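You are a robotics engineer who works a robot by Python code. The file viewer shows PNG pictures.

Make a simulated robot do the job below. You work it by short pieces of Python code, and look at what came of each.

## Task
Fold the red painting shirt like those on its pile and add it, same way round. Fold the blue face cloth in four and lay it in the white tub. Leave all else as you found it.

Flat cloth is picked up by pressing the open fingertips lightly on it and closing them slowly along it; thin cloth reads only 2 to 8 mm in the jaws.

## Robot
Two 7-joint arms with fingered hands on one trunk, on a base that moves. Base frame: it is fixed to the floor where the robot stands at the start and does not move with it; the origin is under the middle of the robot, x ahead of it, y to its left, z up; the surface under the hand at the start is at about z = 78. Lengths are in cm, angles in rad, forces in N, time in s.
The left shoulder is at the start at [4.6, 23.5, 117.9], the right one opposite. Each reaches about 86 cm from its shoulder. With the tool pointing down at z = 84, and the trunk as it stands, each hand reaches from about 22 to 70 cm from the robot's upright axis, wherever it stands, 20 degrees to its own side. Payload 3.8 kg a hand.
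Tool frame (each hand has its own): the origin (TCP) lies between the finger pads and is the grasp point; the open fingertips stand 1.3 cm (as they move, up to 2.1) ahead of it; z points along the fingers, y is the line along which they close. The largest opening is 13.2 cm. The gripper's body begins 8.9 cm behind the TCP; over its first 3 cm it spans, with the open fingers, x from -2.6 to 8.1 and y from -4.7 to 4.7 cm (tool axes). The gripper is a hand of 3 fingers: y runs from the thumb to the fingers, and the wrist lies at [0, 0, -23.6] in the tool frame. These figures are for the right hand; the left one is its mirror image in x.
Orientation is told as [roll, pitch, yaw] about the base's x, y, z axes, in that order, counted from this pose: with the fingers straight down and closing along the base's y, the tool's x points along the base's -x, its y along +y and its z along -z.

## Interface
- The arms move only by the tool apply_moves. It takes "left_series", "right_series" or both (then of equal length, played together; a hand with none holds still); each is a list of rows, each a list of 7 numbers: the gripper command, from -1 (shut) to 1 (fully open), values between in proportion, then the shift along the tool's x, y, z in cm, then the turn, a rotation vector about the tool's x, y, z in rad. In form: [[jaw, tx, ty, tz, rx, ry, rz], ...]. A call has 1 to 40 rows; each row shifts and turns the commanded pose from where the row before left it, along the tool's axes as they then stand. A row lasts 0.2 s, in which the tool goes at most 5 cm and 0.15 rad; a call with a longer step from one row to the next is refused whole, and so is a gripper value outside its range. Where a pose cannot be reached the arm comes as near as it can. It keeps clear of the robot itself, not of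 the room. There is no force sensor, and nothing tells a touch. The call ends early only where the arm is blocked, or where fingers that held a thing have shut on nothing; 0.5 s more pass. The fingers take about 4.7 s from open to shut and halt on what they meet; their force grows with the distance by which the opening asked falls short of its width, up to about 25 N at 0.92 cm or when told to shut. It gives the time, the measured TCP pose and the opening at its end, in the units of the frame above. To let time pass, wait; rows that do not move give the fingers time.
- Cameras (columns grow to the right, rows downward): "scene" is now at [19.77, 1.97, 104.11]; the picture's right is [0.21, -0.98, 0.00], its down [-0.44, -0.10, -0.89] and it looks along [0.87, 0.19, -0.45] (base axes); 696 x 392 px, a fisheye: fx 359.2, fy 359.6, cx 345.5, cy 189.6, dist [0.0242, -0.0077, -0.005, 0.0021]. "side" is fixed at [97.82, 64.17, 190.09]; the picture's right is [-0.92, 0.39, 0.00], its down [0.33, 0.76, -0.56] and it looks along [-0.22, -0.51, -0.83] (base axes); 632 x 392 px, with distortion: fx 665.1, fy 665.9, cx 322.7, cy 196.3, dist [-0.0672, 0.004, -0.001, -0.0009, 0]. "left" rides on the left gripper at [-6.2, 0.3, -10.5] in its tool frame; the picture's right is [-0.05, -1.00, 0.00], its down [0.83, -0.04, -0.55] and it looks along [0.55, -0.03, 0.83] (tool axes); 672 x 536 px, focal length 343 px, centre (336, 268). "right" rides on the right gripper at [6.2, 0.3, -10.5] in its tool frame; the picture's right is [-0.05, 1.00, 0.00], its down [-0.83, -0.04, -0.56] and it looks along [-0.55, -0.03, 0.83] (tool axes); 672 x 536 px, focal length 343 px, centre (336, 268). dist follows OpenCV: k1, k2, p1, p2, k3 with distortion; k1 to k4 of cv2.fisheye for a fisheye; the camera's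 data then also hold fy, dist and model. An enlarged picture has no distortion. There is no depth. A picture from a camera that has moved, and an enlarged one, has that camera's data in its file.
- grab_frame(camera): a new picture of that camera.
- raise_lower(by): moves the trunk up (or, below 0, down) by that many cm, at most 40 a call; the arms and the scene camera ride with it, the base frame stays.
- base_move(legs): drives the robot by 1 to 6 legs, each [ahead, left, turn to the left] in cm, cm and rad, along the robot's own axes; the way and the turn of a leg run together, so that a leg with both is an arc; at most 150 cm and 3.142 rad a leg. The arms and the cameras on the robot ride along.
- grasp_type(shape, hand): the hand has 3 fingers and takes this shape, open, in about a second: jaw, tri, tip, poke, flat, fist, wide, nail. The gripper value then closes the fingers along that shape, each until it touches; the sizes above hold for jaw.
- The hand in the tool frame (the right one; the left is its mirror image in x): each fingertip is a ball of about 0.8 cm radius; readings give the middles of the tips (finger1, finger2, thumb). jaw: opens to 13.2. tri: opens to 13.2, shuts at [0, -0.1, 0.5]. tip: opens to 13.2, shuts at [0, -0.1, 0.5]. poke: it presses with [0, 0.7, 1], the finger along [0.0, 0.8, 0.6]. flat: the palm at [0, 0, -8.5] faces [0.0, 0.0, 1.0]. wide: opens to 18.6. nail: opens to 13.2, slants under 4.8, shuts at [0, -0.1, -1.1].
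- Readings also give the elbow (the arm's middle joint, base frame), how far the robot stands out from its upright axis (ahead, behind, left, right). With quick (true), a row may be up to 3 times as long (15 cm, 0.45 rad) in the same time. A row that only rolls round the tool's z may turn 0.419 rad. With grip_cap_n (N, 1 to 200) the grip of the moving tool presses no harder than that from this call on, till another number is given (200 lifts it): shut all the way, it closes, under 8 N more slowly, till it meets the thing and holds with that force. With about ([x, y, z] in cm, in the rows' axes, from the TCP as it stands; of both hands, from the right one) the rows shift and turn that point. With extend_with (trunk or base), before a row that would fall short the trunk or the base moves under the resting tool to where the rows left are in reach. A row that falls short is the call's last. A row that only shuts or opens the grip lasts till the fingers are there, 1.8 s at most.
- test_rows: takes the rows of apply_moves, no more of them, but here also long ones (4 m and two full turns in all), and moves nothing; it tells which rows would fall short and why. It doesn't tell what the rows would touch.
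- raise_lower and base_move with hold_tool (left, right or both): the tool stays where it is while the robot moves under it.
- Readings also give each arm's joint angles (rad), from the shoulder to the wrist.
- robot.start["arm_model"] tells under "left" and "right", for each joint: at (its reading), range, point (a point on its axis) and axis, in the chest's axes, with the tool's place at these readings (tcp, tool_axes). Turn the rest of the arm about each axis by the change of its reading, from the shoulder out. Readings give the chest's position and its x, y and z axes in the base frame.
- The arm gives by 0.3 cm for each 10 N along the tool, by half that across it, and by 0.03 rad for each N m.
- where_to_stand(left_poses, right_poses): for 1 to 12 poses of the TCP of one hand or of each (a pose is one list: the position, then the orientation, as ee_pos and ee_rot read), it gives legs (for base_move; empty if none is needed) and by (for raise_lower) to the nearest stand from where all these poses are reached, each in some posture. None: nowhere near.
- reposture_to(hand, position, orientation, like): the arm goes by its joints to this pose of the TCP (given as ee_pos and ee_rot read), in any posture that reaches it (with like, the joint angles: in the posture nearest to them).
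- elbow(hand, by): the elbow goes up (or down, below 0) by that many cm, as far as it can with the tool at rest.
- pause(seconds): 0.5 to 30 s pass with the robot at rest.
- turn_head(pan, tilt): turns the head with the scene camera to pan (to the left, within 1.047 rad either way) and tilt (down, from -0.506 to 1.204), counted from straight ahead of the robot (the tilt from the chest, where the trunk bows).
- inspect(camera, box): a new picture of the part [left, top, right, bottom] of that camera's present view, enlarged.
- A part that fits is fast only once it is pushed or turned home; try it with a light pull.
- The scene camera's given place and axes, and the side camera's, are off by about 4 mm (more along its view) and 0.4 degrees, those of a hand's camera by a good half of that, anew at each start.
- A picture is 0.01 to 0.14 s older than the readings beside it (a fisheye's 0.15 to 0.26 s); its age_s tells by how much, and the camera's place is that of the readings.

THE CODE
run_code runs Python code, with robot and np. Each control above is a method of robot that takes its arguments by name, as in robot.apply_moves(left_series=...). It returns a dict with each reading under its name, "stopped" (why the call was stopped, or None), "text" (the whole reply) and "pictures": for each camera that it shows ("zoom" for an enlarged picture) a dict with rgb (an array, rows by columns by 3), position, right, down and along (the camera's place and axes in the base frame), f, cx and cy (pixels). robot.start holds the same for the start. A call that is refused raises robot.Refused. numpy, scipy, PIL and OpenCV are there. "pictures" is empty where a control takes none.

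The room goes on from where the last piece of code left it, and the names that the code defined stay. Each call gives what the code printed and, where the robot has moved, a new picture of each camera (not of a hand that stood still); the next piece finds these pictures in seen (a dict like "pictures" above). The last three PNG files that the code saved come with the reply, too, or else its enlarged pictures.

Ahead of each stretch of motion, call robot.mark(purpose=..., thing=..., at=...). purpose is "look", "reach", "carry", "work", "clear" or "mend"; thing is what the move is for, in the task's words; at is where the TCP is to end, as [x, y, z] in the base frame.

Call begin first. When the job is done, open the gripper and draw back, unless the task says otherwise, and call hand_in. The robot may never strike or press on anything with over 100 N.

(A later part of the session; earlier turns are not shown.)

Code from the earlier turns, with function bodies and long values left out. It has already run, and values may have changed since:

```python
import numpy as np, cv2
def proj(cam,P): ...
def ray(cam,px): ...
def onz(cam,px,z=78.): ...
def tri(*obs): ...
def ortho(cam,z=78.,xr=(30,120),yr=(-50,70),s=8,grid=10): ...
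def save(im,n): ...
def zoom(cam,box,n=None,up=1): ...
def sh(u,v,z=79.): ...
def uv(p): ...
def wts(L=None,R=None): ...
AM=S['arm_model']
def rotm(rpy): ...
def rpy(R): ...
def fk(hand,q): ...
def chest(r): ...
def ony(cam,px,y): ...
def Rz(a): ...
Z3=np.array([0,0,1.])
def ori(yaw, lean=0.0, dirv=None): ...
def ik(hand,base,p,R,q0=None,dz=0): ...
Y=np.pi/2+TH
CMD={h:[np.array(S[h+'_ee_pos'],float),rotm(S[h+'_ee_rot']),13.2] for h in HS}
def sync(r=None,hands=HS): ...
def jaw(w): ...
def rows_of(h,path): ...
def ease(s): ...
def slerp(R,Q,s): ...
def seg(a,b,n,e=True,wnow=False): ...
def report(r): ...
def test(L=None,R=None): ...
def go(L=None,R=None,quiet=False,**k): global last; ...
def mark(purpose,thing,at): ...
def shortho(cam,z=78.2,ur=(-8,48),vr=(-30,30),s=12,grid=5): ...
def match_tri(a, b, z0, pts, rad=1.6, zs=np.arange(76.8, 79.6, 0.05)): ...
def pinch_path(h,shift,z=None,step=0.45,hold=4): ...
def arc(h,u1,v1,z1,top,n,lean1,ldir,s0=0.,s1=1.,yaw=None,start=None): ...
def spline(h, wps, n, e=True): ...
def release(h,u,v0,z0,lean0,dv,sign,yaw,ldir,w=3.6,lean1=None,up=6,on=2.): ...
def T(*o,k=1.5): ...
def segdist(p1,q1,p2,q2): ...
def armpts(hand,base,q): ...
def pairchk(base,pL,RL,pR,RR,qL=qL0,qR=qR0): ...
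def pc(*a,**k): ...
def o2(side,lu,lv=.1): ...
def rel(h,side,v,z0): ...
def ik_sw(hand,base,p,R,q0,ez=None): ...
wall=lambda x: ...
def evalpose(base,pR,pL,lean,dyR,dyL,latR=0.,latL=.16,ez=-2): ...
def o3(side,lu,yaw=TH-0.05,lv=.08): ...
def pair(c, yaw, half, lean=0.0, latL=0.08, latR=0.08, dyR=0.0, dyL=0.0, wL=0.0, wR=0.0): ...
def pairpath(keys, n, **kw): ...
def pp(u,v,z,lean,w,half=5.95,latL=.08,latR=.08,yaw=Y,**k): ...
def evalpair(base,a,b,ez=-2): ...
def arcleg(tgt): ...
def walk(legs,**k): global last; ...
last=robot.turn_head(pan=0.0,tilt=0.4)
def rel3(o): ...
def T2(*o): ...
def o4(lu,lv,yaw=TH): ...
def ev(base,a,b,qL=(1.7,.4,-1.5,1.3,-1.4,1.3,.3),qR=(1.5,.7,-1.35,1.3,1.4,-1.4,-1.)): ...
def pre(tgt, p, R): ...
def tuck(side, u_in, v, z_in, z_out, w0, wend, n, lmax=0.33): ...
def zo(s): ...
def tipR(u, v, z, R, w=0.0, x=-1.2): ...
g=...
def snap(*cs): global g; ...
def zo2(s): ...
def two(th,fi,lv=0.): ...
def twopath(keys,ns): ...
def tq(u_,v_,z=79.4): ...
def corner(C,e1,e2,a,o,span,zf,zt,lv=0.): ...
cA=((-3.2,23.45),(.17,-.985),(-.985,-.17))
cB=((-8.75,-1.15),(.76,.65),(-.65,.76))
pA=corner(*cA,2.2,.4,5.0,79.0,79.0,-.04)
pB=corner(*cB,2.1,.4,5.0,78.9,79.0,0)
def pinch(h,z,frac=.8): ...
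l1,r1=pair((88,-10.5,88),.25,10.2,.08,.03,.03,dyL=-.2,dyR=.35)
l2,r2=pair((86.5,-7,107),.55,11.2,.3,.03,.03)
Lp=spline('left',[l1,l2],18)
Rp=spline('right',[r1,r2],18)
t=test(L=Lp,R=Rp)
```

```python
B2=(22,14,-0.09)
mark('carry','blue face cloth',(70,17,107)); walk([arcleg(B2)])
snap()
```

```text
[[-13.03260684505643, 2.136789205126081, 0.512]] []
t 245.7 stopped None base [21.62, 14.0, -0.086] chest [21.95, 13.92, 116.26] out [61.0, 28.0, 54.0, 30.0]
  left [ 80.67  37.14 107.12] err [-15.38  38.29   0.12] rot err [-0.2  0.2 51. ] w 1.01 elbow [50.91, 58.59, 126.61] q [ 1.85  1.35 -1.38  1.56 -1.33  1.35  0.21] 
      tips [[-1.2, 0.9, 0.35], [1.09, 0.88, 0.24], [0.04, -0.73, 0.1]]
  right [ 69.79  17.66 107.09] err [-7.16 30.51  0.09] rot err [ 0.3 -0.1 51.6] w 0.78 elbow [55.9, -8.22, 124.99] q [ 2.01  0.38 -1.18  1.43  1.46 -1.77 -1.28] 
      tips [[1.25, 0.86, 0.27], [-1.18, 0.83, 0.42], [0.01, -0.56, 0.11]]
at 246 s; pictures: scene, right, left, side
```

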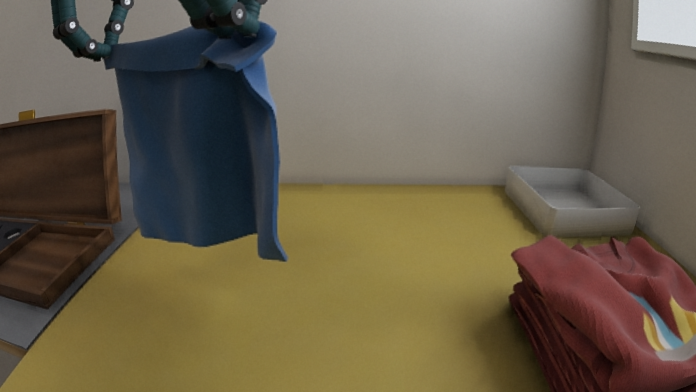

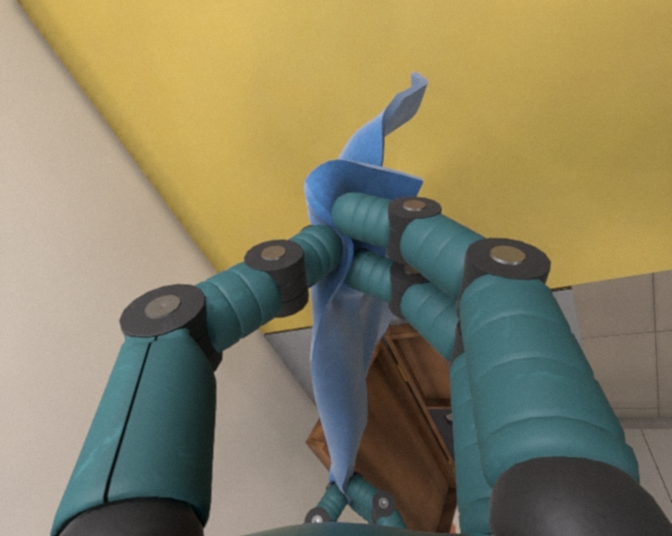

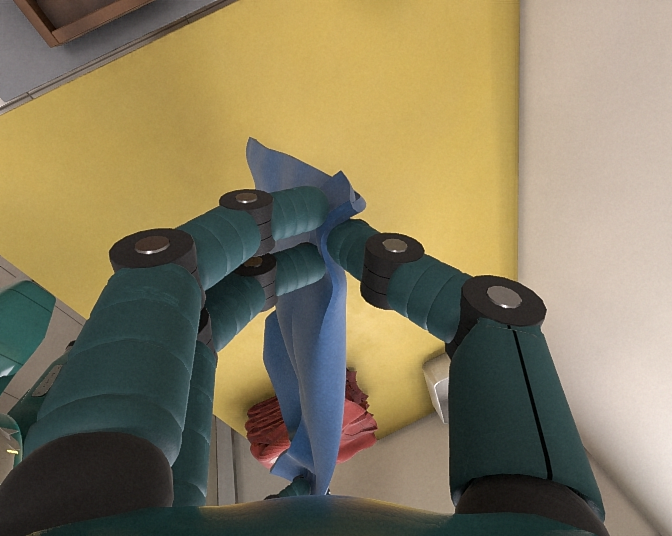

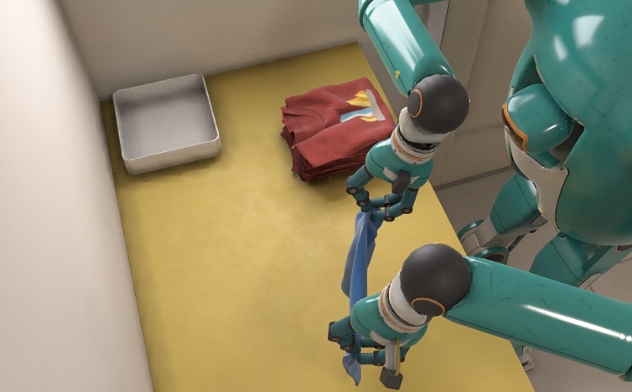

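```python
print('LL',T2((g['scene'],(141,236),1),(g['left'],(249,138),1),(g['side'],(357,385),1)))
print('RL',T2((g['scene'],(286,261),1),(g['right'],(418,73),1)))
print('tail R',T2((g['scene'],(232,69),1),(g['right'],(421,178),1)), T2((g['scene'],(207,60),1),(g['right'],(421,178),1)))
print(uv(CMD['left'][0]),uv(CMD['right'][0]))
zoom('scene',[60,0,330,280],'a.png',1.3)
```

```text
LL (array([38.79, -1.57, 83.41]), [0.09, 0.55, 0.46])
RL (array([ 18.09, -10.65,  86.86]), [0.01, 0.01])
tail R (array([ 20.71, -11.72, 103.22]), [0.1, 0.1]) (array([ 21.43, -12.13, 103.82]), [1.02, 1.02])
[41.2   0.05] [20.84 -9.08]
at 250 s; pictures: a.png
```

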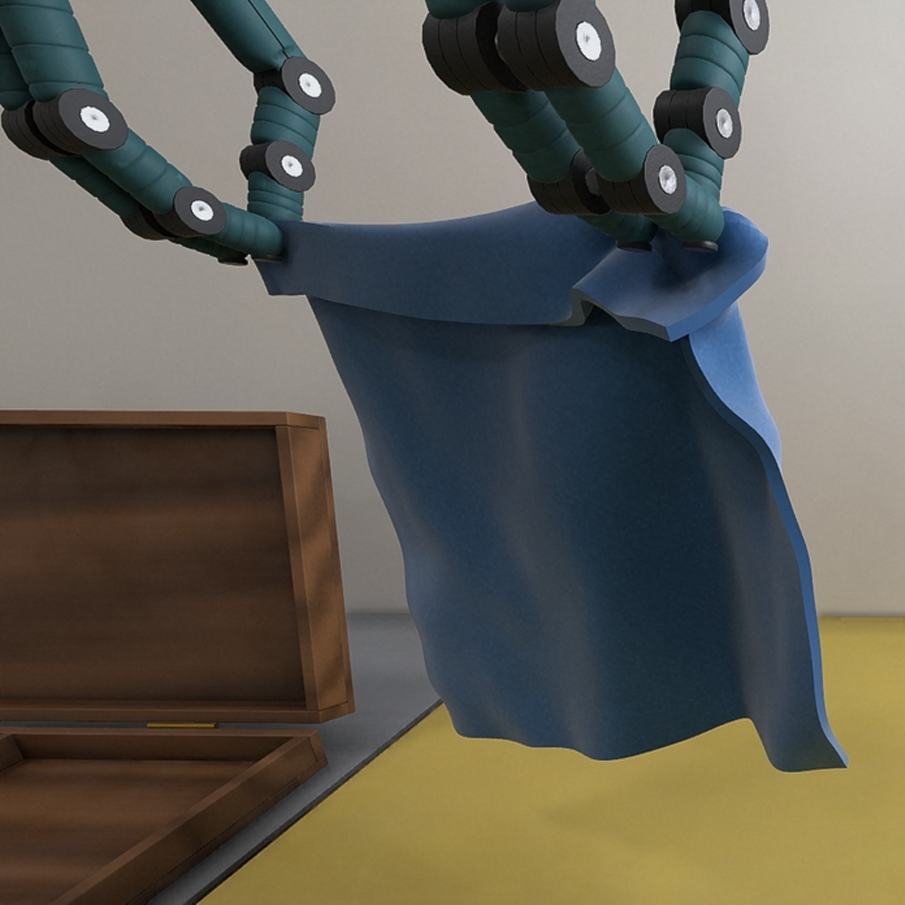

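```python
def key(u,v,z,yaw,lean,half=11.2,lat=.03): p=sh(u,v,z); return [p[0],p[1],z,yaw,half,lean,lat,lat]
c_=(CMD['left'][0]+CMD['right'][0])/2; d_=CMD['left'][0]-CMD['right'][0]
k0=[c_[0],c_[1],c_[2],np.arctan2(d_[1],d_[0]),np.linalg.norm(d_)/2,.3,.03,.03]
L1,R1=pairpath([k0,key(24,-12,105.5,Y-.25,.25),key(21.5,-17,103.5,Y-.145,.2)],12)
L2,R2=pairpath([key(21.5,-17,103.5,Y-.145,.2),key(21.5,-12,99,Y-.145,.18),key(21.5,-2,89.5,Y-.145,.18),key(21.5,8,84,Y-.145,.25)],22)
t=test(L=L1+L2,R=R1+R2)
if 'every row' in t['text']:
    mark('work','blue face cloth',R2[-1][0]); go(L=L1+L2,R=R1+R2)
    snap(); save(np.hstack([shortho(g['side'],78.4,(0,42),(-20,16),15),shortho(g['scene'],78.4,(0,42),(-20,16),15)]),'a.png')
```

```text
every row is in reach
left fingertips at the last pose, as now bent (base frame): [[89.0, 29.0, 83.3], [88.5, 26.7, 83.5], [90.2, 27.5, 84.0]]
right fingertips at the last pose, as now bent (base frame): [[83.3, 4.9, 83.4], [83.8, 7.3, 83.4], [84.9, 5.8, 84.0]]
t 259.1 stopped None base [21.6, 14.0, -0.086] chest [22.04, 13.89, 116.2] out [71.0, 28.0, 42.0, 32.0]
  left [89.44 27.61 83.91] err [-0.   -0.1  -0.09] rot err [ 0.3  0.1 -0.4] w 1.01 elbow [59.7, 45.28, 114.6] q [ 1.6   0.77 -1.5   1.03 -1.56  1.06  0.48] 
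      tips [[-1.2, 0.9, 0.35], [1.09, 0.88, 0.24], [0.04, -0.73, 0.1]]
  right [84.26  5.94 83.98] err [-0.01  0.02 -0.02] rot err [0.2 0.2 0.1] w 0.74 elbow [56.09, -12.71, 111.5] q [ 1.61  0.4  -1.31  0.97  1.25 -1.28 -2.05] 
      tips [[1.16, 0.64, 0.27], [-1.18, 0.83, 0.42], [0.01, -0.56, 0.11]]
at 259 s; pictures: scene, right, left, side, a.png
```

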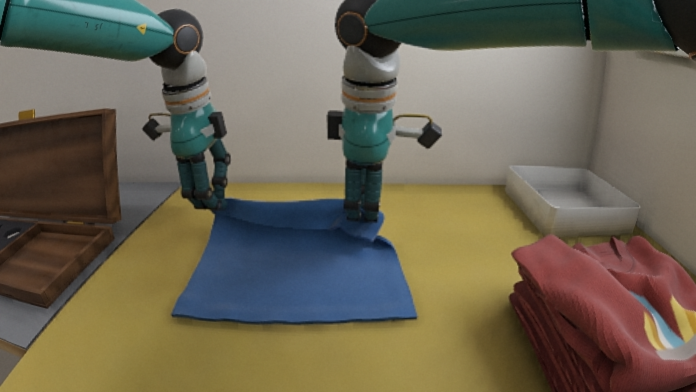

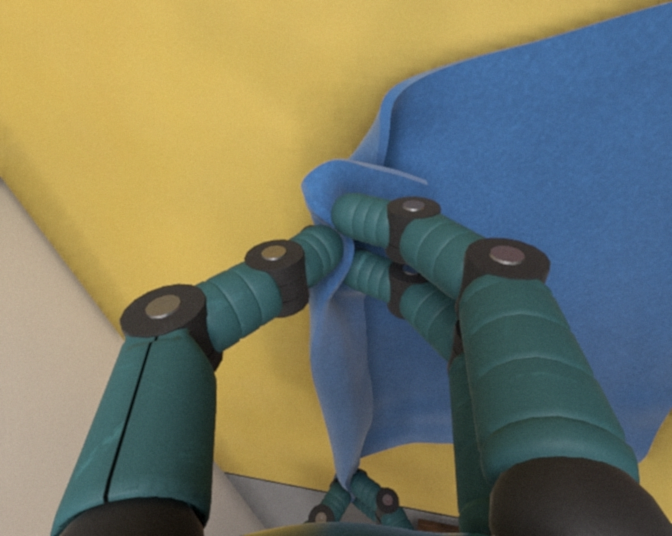

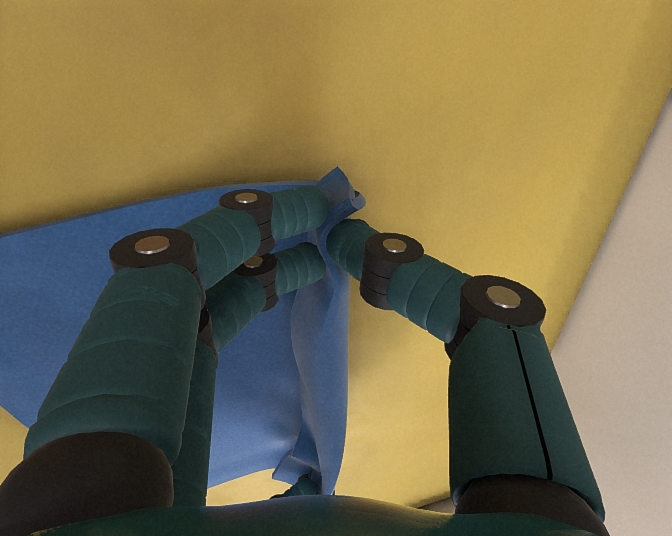

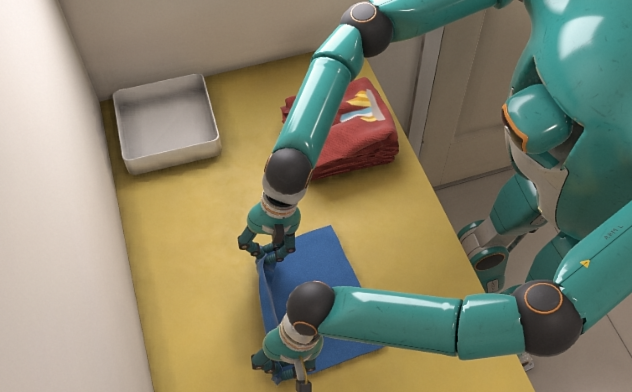

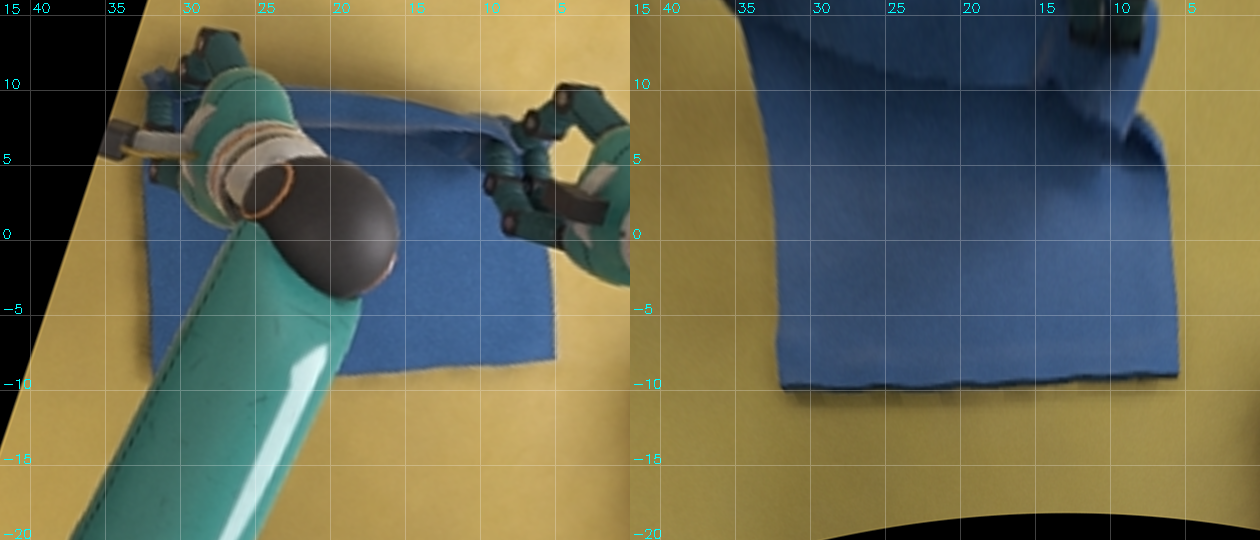

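```python
ks=[key(21.5,8,84,Y-.145,.25),key(20.7,3,87,Y,.05,11.15),key(19.8,-3.5,86,Y+.19,-.18,11.1),key(19.6,-4.2,83.8,Y+.21,-.2,11.1),key(19.6,-3.9,81.6,Y+.215,-.2,11.1)]
L3,R3=pairpath(ks,20)
t=test(L=L3,R=R3)
if 'every row' in t['text']:
    mark('work','blue face cloth',R3[-1][0]); go(L=L3,R=R3)
    snap(); pb=proj(g['scene'],sh(19,-3,79)); zsb=zoom('scene',[int(pb[0]-150),int(pb[1]-80),int(pb[0]+150),int(pb[1]+60)],'a.png',1.6)
```

```text
every row is in reach
left fingertips at the last pose, as now bent (base frame): [[72.4, 28.0, 81.3], [72.7, 25.6, 81.5], [74.2, 27.0, 81.3]]
right fingertips at the last pose, as now bent (base frame): [[75.7, 3.7, 81.4], [75.2, 6.0, 81.4], [76.8, 5.0, 81.3]]
t 263.7 stopped None base [21.6, 14.0, -0.086] chest [21.99, 13.88, 116.25] out [66.0, 28.0, 45.0, 30.0]
  left [73.48 26.94 81.58] err [ 0.05 -0.04 -0.02] rot err [-0.2  0.2 -0.3] w 0.94 elbow [58.6, 48.6, 114.78] q [ 1.57  0.87 -1.54  1.36 -1.34  1.3   0.98] 
      tips [[-1.2, 0.9, 0.35], [1.26, 0.95, 0.43], [-0.01, -0.54, 0.0]]
  right [76.18  5.02 81.58] err [-0.06  0.06 -0.02] rot err [0.  0.6 0.2] w 0.7 elbow [55.79, -10.2, 110.1] q [ 1.58  0.31 -1.27  0.72  1.55 -1.57 -2.64] 
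      tips [[1.16, 0.64, 0.27], [-1.18, 0.83, 0.42], [0.11, -0.6, 0.09]]
at 264 s; pictures: scene, right, left, side, a.png
```

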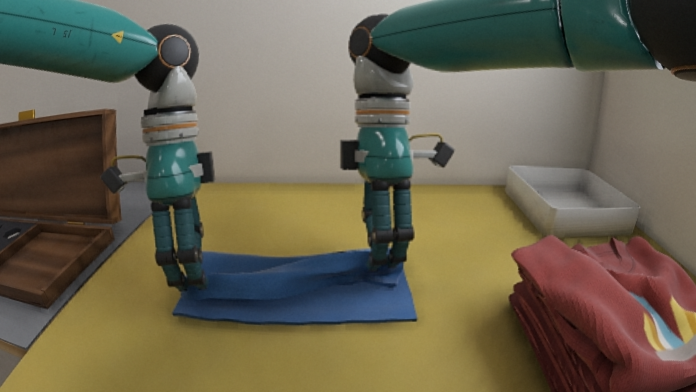

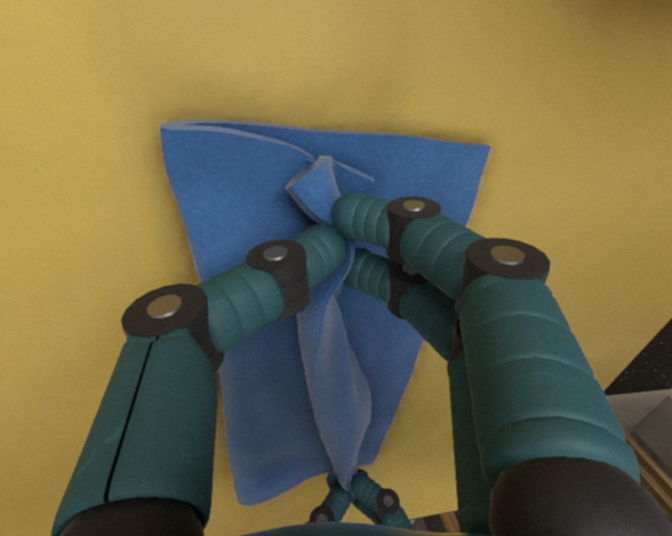

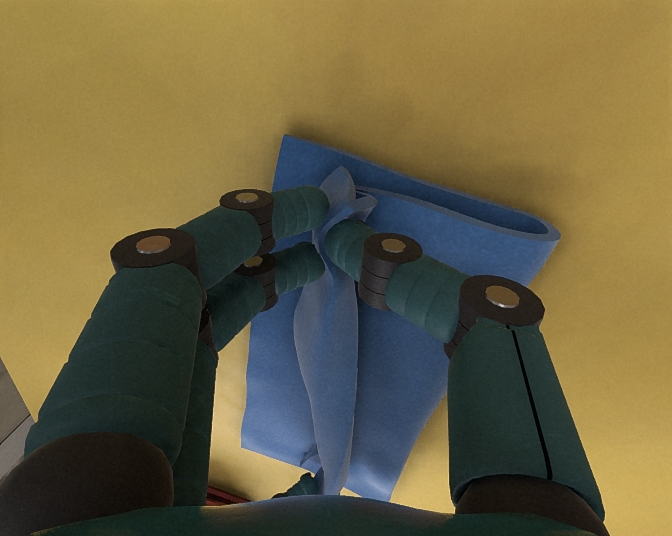

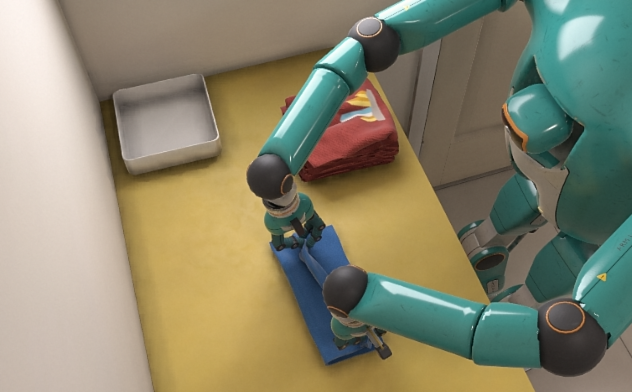

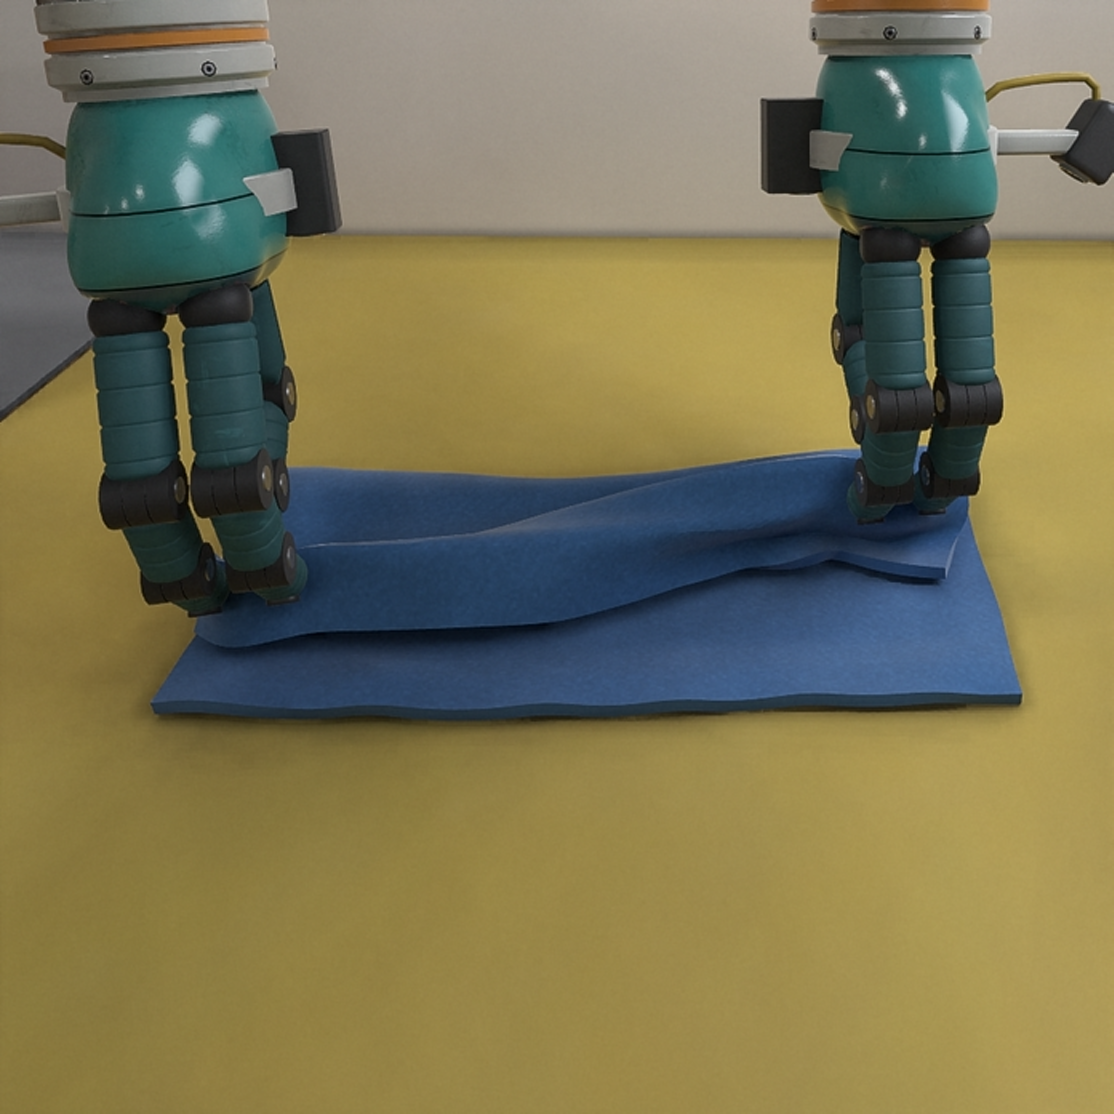

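```python
for n,c,p_ in [('near L','left',(285,135)),('fold L','left',(560,236)),('near R','right',(490,146)),('fold R','right',(161,127))]:
    print(n,uv(onz(g[c],p_,78.4 if 'near' in n else 78.7)))
print('tail R',T2((g['right'],(374,180),1),(zsb,(946,574),1.6)))
save(np.hstack([shortho(g['left'],78.6,(18,38),(-14,10),26,grid=2),shortho(g['right'],78.6,(0,20),(-14,10),26,grid=2)]),'a.png')
print(uv(CMD['left'][0]),uv(CMD['right'][0]))
```

```text
near L [32.67 -9.67]
fold L [32.48  1.67]
near R [ 5.27 -8.48]
fold R [6.01 4.4 ]
tail R (array([ 7.04, -3.58, 78.58]), [0.13, 0.13])
[30.44 -6.27] [ 8.76 -1.53]
at 264 s; pictures: a.png
```

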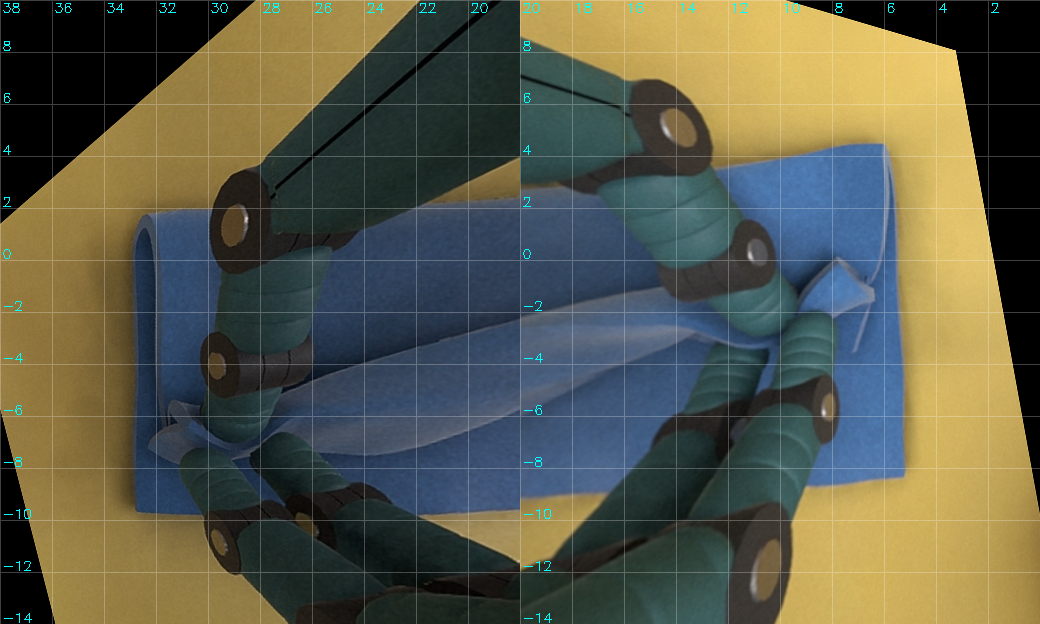

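```python
Lp=spline('left',[(sh(30.7,-5.2,81.0),o4(.03,.12,Y+.15),0.),(sh(30.8,-5.0,80.3),o4(.03,.1,Y+.12),0.)],7)
Rp=spline('right',[(sh(8.6,-2.0,80.35),o4(-.03,.15,Y+.12),0.)],7)
mark('work','blue face cloth',Rp[-1][0]); go(L=Lp,R=Rp)
snap(); zsb=zoom('scene',[int(pb[0]-150),int(pb[1]-80),int(pb[0]+150),int(pb[1]+60)],'b.png',1.4)
save(np.hstack([shortho(g['left'],78.6,(18,38),(-14,10),26,grid=2),shortho(g['right'],78.6,(0,20),(-14,10),26,grid=2)]),'a.png')
```

```text
t 265.4 stopped None base [21.6, 14.0, -0.086] chest [21.93, 13.89, 116.26] out [64.0, 28.0, 45.0, 32.0]
  left [74.72 27.17 80.4 ] err [-0.01 -0.05  0.1 ] rot err [-0.   0.2 -0.2] w 0.94 elbow [58.7, 48.5, 114.69] q [ 1.57  0.86 -1.57  1.39 -1.45  1.24  0.94] 
      tips [[-1.24, 1.01, 0.41], [1.26, 0.95, 0.43], [-0.01, -0.54, 0.0]]
  right [75.74  4.94 80.41] err [-0.02  0.1   0.06] rot err [-0.3  0.4  0.2] w 0.7 elbow [55.49, -13.1, 109.22] q [ 1.53  0.39 -1.26  0.9   1.52 -1.49 -2.47] 
      tips [[1.16, 0.64, 0.27], [-1.18, 0.83, 0.42], [0.11, -0.6, 0.09]]
at 265 s; pictures: scene, right, left, side, b.png, a.png
```

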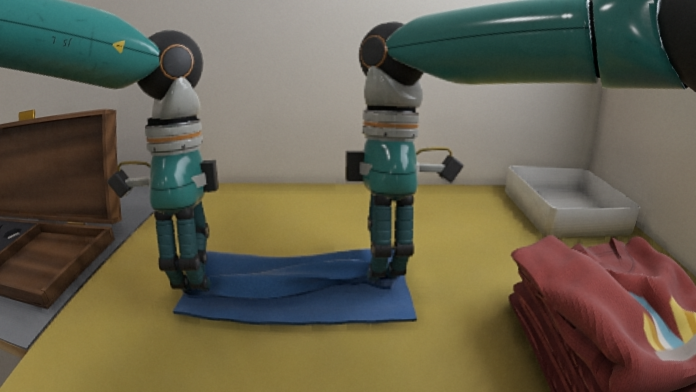

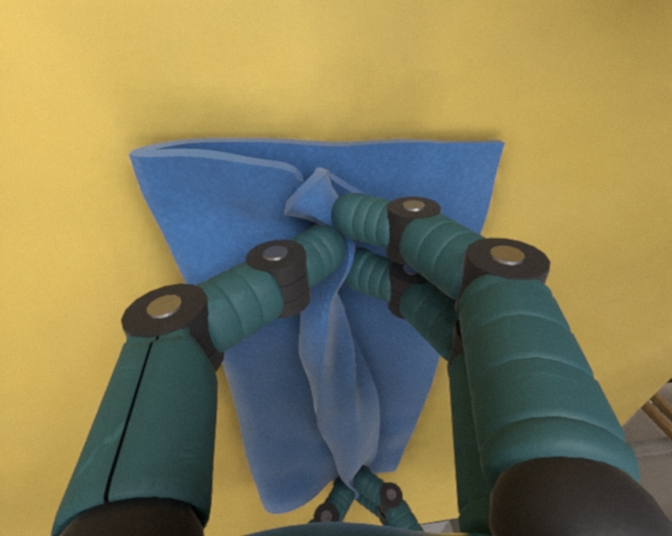

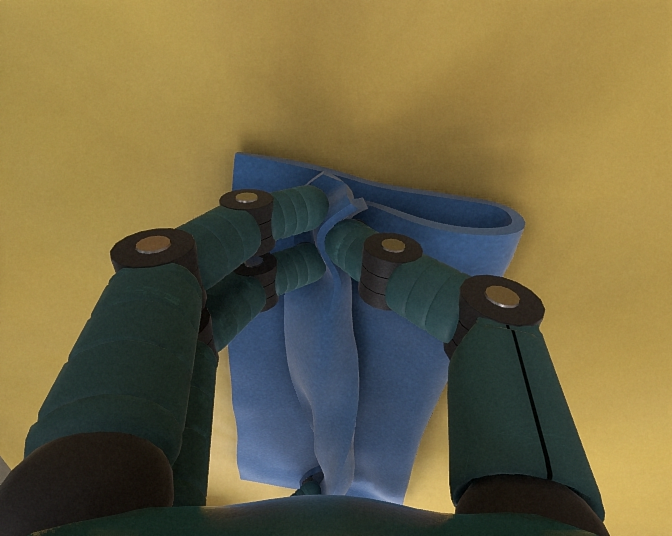

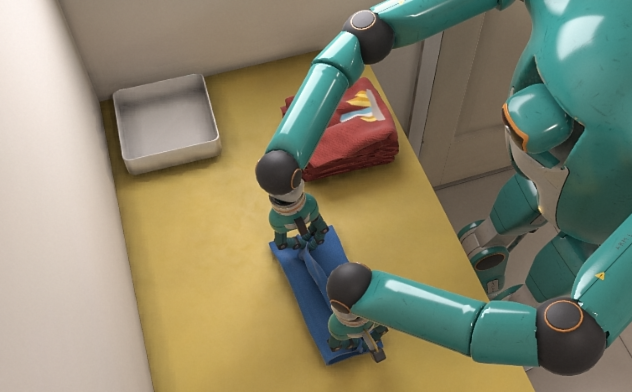

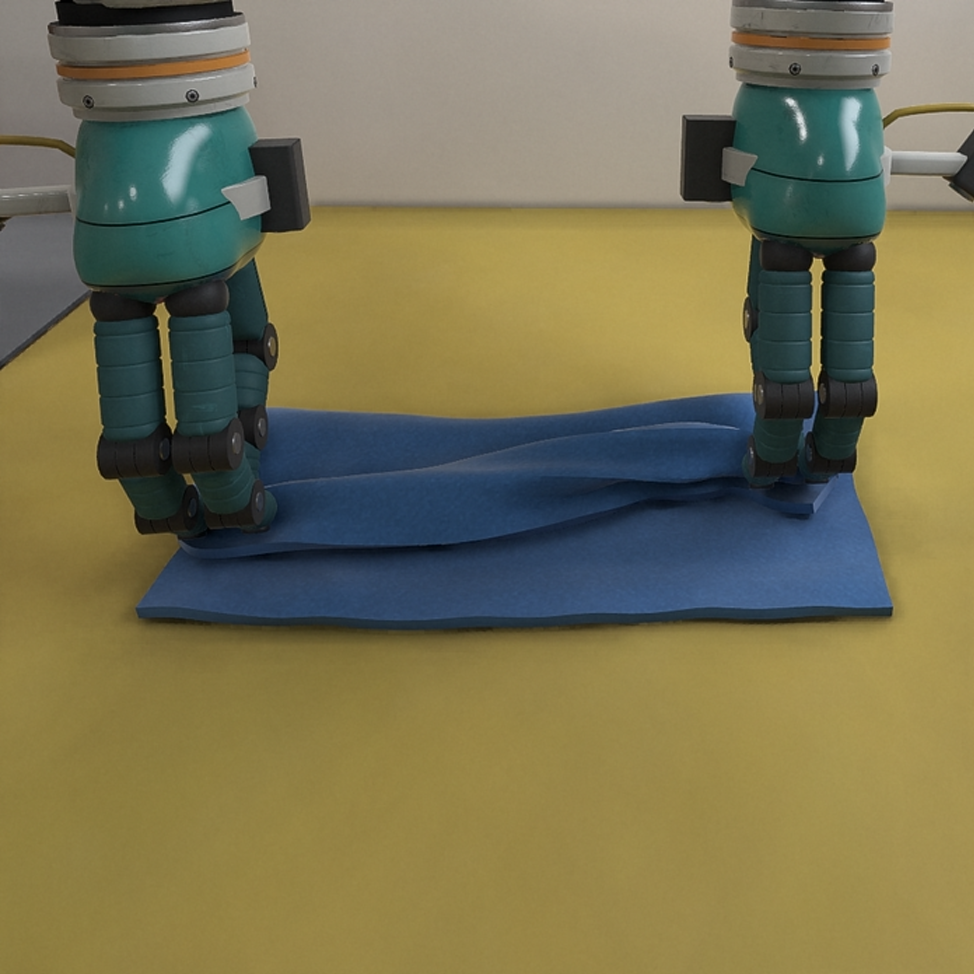

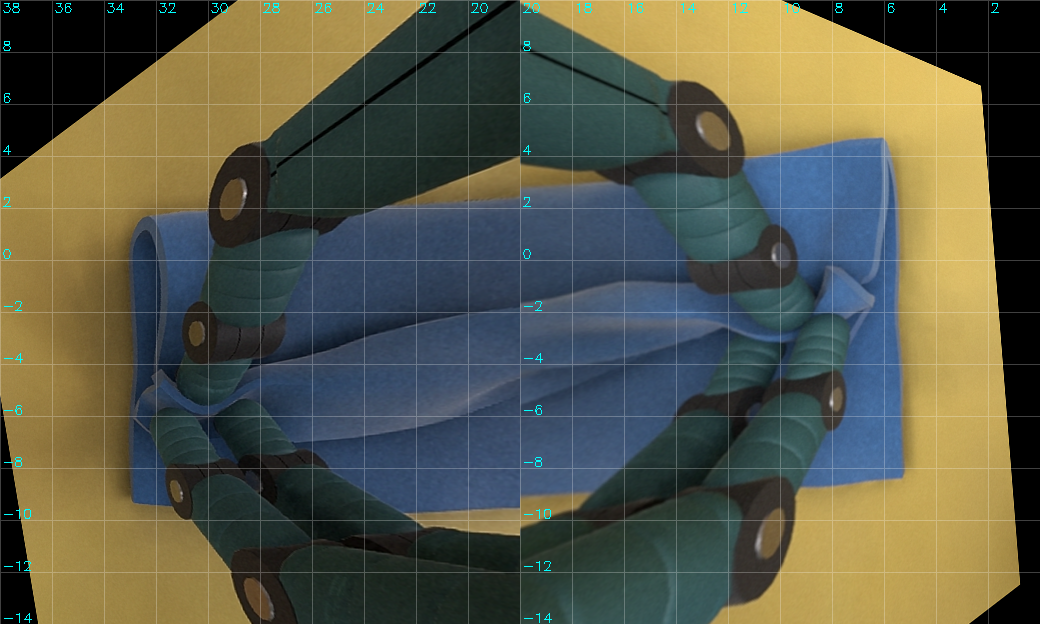

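```python
def P3(u,v,z,lv,yaw,lu): return (sh(u,v,z),o4(lu,lv,Y+yaw),0.)
La=spline('left',[P3(31,-3,84.2,.05,.1,.03),P3(31.4,2,86.8,-.1,-.05,.03),P3(31.7,7.5,85.8,-.2,-.15,.03)],12)
Ra=spline('right',[P3(9.0,-1.2,82.6,.1,.1,-.03),P3(9.5,1,83.9,0,0,-.03),P3(9.9,3.3,84,-.1,-.1,-.03)],12)
print([round(float(np.linalg.norm(a[0]-b[0])),1) for a,b in zip(La,Ra)])
t=test(L=La,R=Ra)
if 'every row' in t['text']:
    mark('mend','blue face cloth',La[-1][0]); go(L=La,R=Ra)
```

```text
[22.3, 22.3, 22.2, 22.1, 22.1, 22.1, 22.1, 22.1, 22.2, 22.2, 22.2, 22.3]
every row is in reach
left fingertips at the last pose, as now bent (base frame): [[86.7, 28.4, 85.2], [86.3, 26.0, 85.2], [87.9, 26.8, 85.9]]
right fingertips at the last pose, as now bent (base frame): [[80.3, 4.6, 83.5], [80.6, 7.0, 83.5], [81.7, 5.6, 83.9]]
t 268.2 stopped None base [21.6, 14.0, -0.086] chest [22.02, 13.87, 116.2] out [69.0, 28.0, 42.0, 32.0]
  left [87.29 26.96 85.76] err [ 0.03 -0.06 -0.04] rot err [-0.2  0.8  0.2] w 0.9 elbow [59.7, 45.69, 116.08] q [ 1.64  0.79 -1.51  1.12 -1.56  1.15  0.55] 
      tips [[-1.2, 0.91, 0.31], [1.26, 0.95, 0.43], [0.08, -0.54, 0.15]]
  right [81.17  5.71 83.95] err [ 0.01  0.04 -0.05] rot err [-0.2  0.5  0.2] w 0.7 elbow [56.01, -13.61, 111.61] q [ 1.6   0.43 -1.29  0.98  1.39 -1.36 -2.16] 
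      tips [[1.16, 0.64, 0.27], [-1.18, 0.83, 0.42], [0.11, -0.6, 0.09]]
at 268 s; pictures: scene, right, left, side
```

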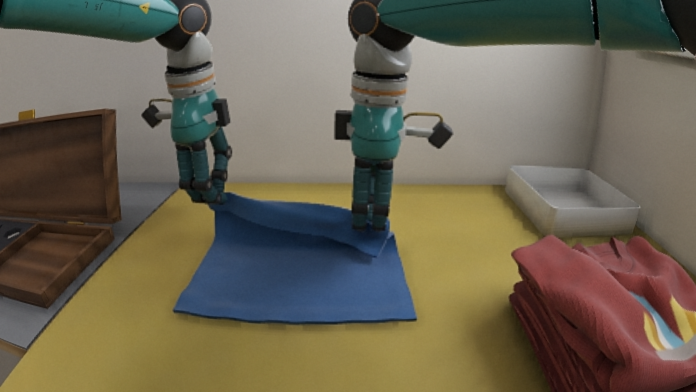

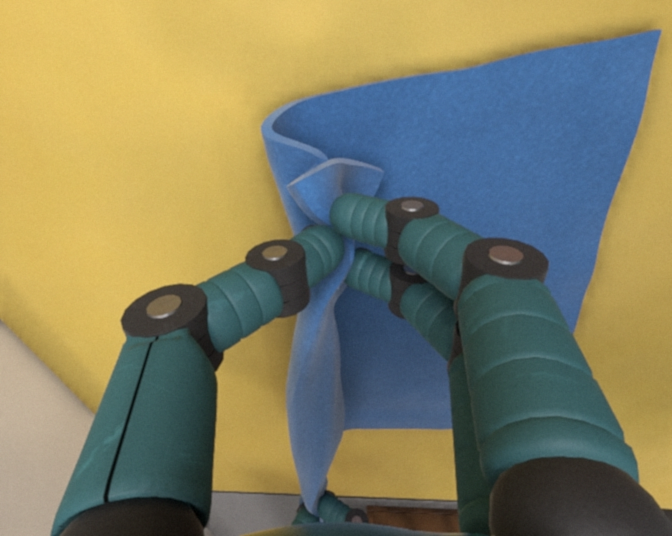

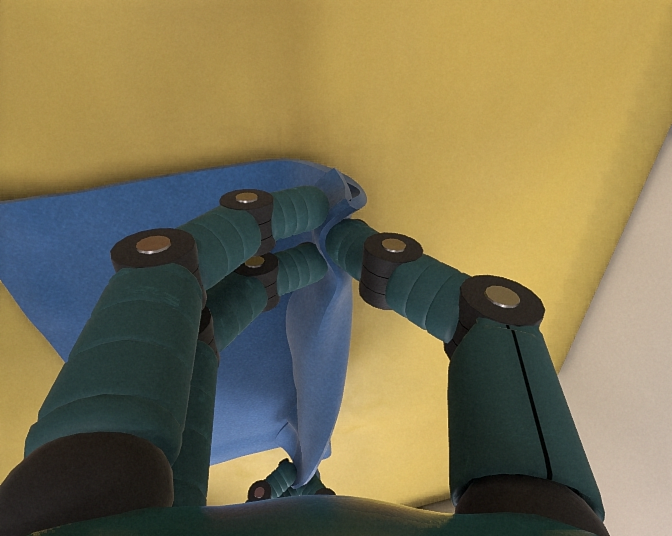

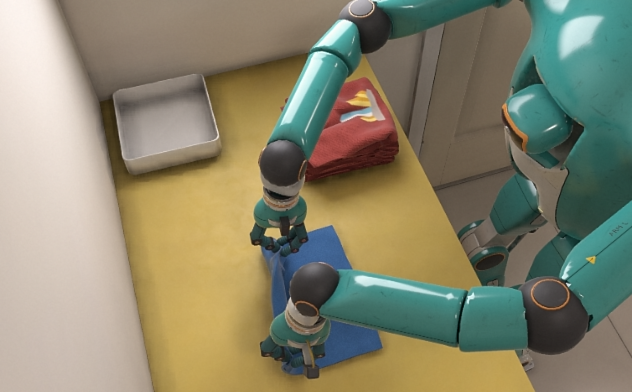

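```python
La=spline('left',[P3(31.3,3.2,85.7,-.08,-.05,.03),P3(31,-.4,84.3,.05,.05,.03),P3(30.8,-3.2,82.3,.12,.1,.03),P3(30.8,-5.1,80.4,.12,.12,.03)],15)
Ra=spline('right',[P3(9.3,1.6,83.9,0,-.02,-.03),P3(8.9,-.4,83.3,.12,.05,-.03),P3(8.6,-1.9,82.2,.18,.1,-.03),P3(8.6,-1.9,80.45,.15,.12,-.03)],15)
print([round(float(np.linalg.norm(a[0]-b[0])),1) for a,b in zip(La,Ra)])
t=test(L=La,R=Ra)
if 'every row' in t['text']:
    mark('work','blue face cloth',La[-1][0]); go(L=La,R=Ra)
snap(); zsb=zoom('scene',[int(pb[0]-150),int(pb[1]-80),int(pb[0]+150),int(pb[1]+60)],'b.png',1.4)
save(np.hstack([shortho(g['left'],78.6,(18,38),(-14,10),26,grid=2),shortho(g['right'],78.6,(0,20),(-14,10),26,grid=2)]),'a.png')
```

```text
[22.3, 22.3, 22.2, 22.2, 22.2, 22.2, 22.2, 22.2, 22.2, 22.2, 22.3, 22.2, 22.3, 22.4, 22.4]
every row is in reach
left fingertips at the last pose, as now bent (base frame): [[73.7, 28.4, 80.1], [73.8, 26.0, 80.1], [75.3, 27.2, 80.2]]
right fingertips at the last pose, as now bent (base frame): [[75.2, 3.6, 80.2], [74.9, 6.0, 80.2], [76.4, 4.8, 80.2]]
t 271.8 stopped None base [21.6, 14.0, -0.086] chest [21.98, 13.88, 116.26] out [64.0, 28.0, 45.0, 32.0]
  left [74.62 27.11 80.4 ] err [-0.01 -0.12  0.  ] rot err [-0.1 -0.1 -0.4] w 0.9 elbow [58.8, 48.23, 114.6] q [ 1.57  0.85 -1.57  1.37 -1.43  1.25  0.93] 
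      tips [[-1.2, 0.91, 0.31], [1.26, 0.95, 0.43], [-0.01, -0.56, -0.04]]
  right [75.84  4.86 80.53] err [-0.02  0.03  0.08] rot err [0.1 0.2 0.3] w 0.7 elbow [55.5, -13.41, 109.19] q [ 1.53  0.4  -1.25  0.9   1.51 -1.49 -2.47] 
      tips [[1.16, 0.64, 0.27], [-1.18, 0.83, 0.42], [0.11, -0.6, 0.09]]
at 272 s; pictures: scene, right, left, side, b.png, a.png
```

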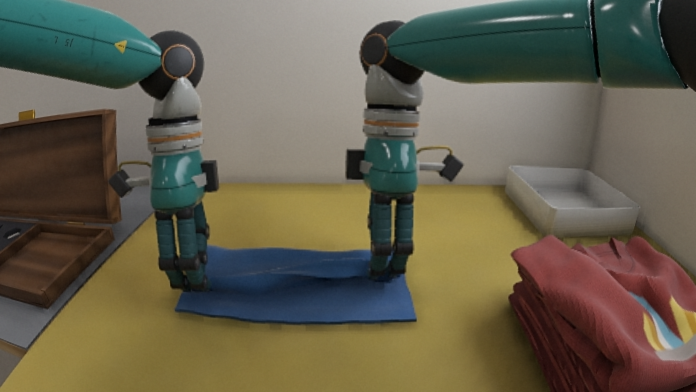

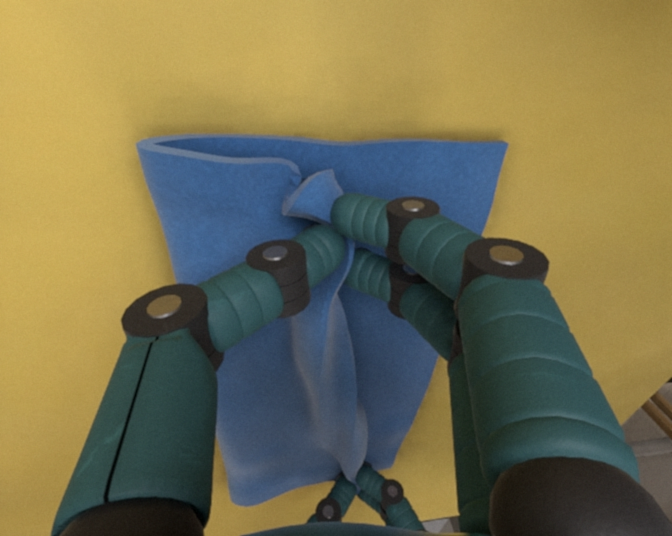

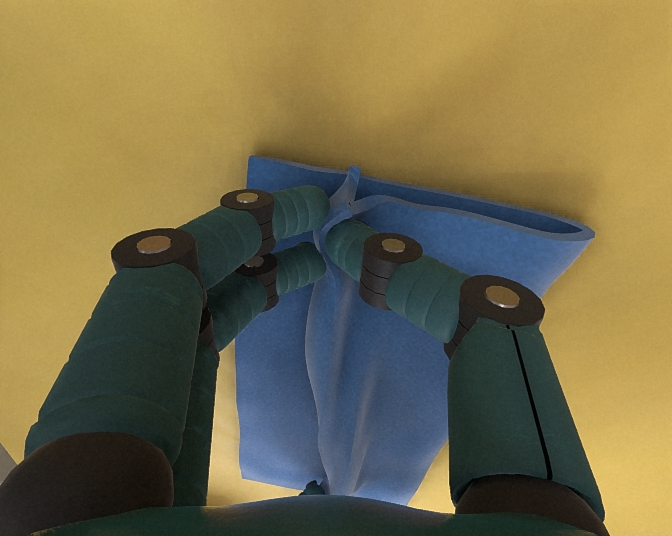

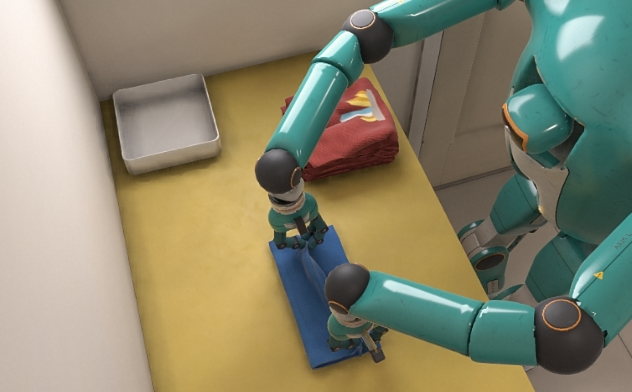

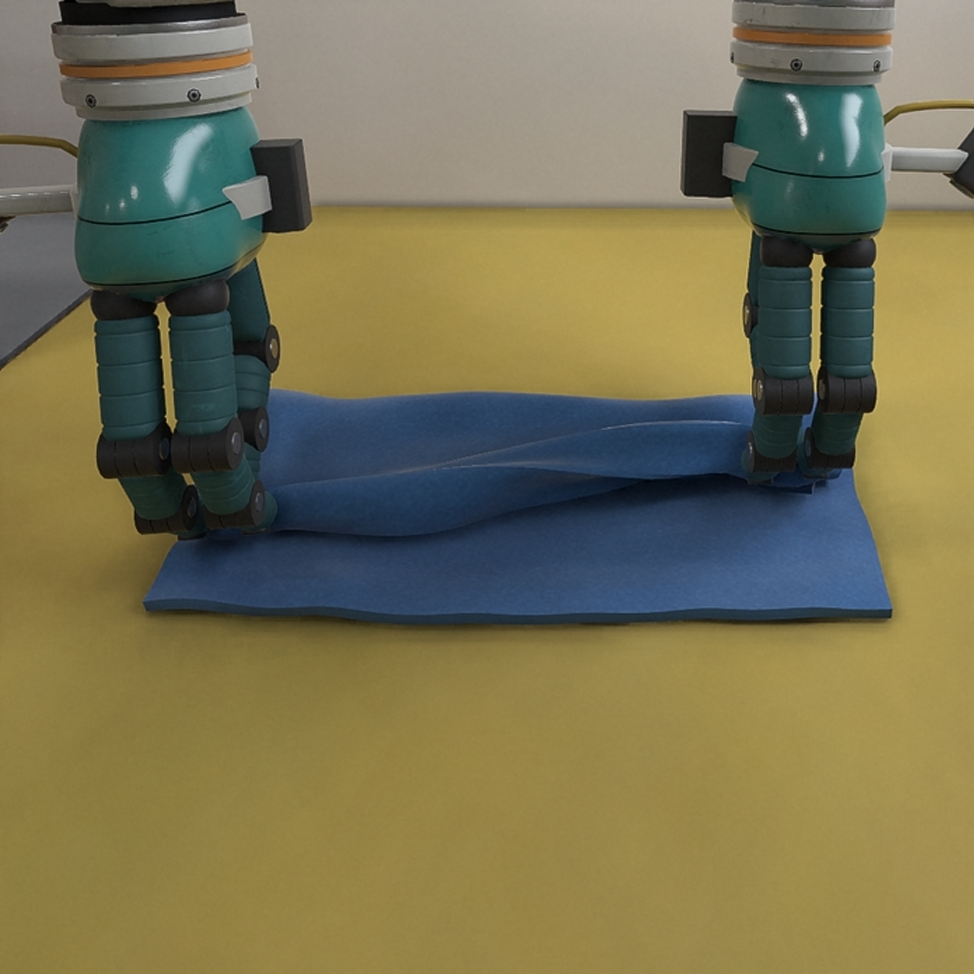

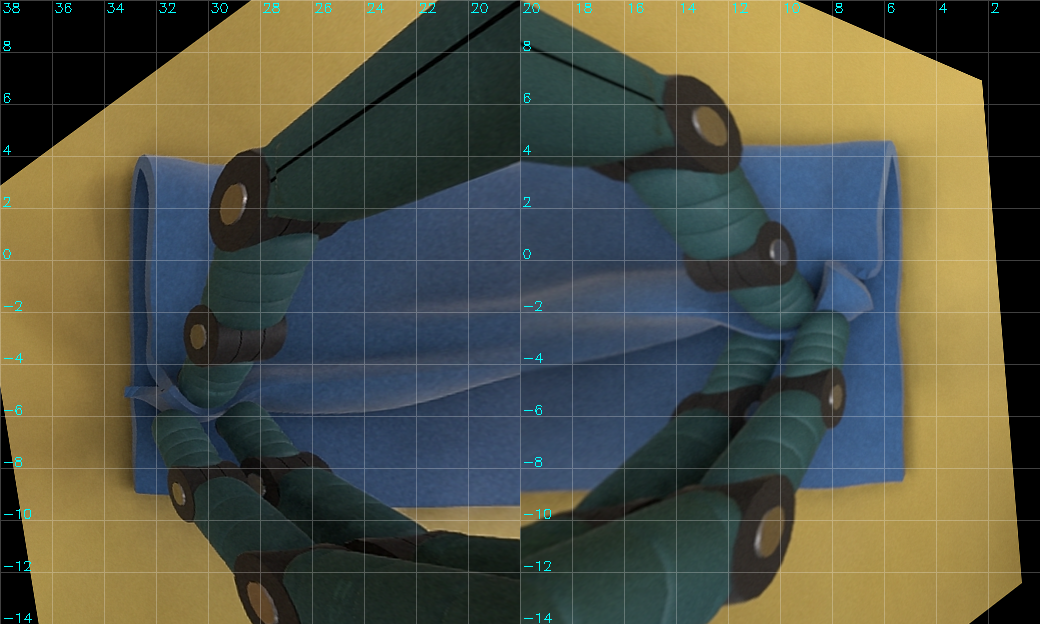

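```python
zoom('scene',[270,235,420,325],'a.png',1.6); zoom('scene',[170,235,320,325],'b.png',1.6); zoom('right',[230,120,450,300],'c.png',1.3)
```

```text
at 272 s; pictures: a.png, b.png, c.png
```

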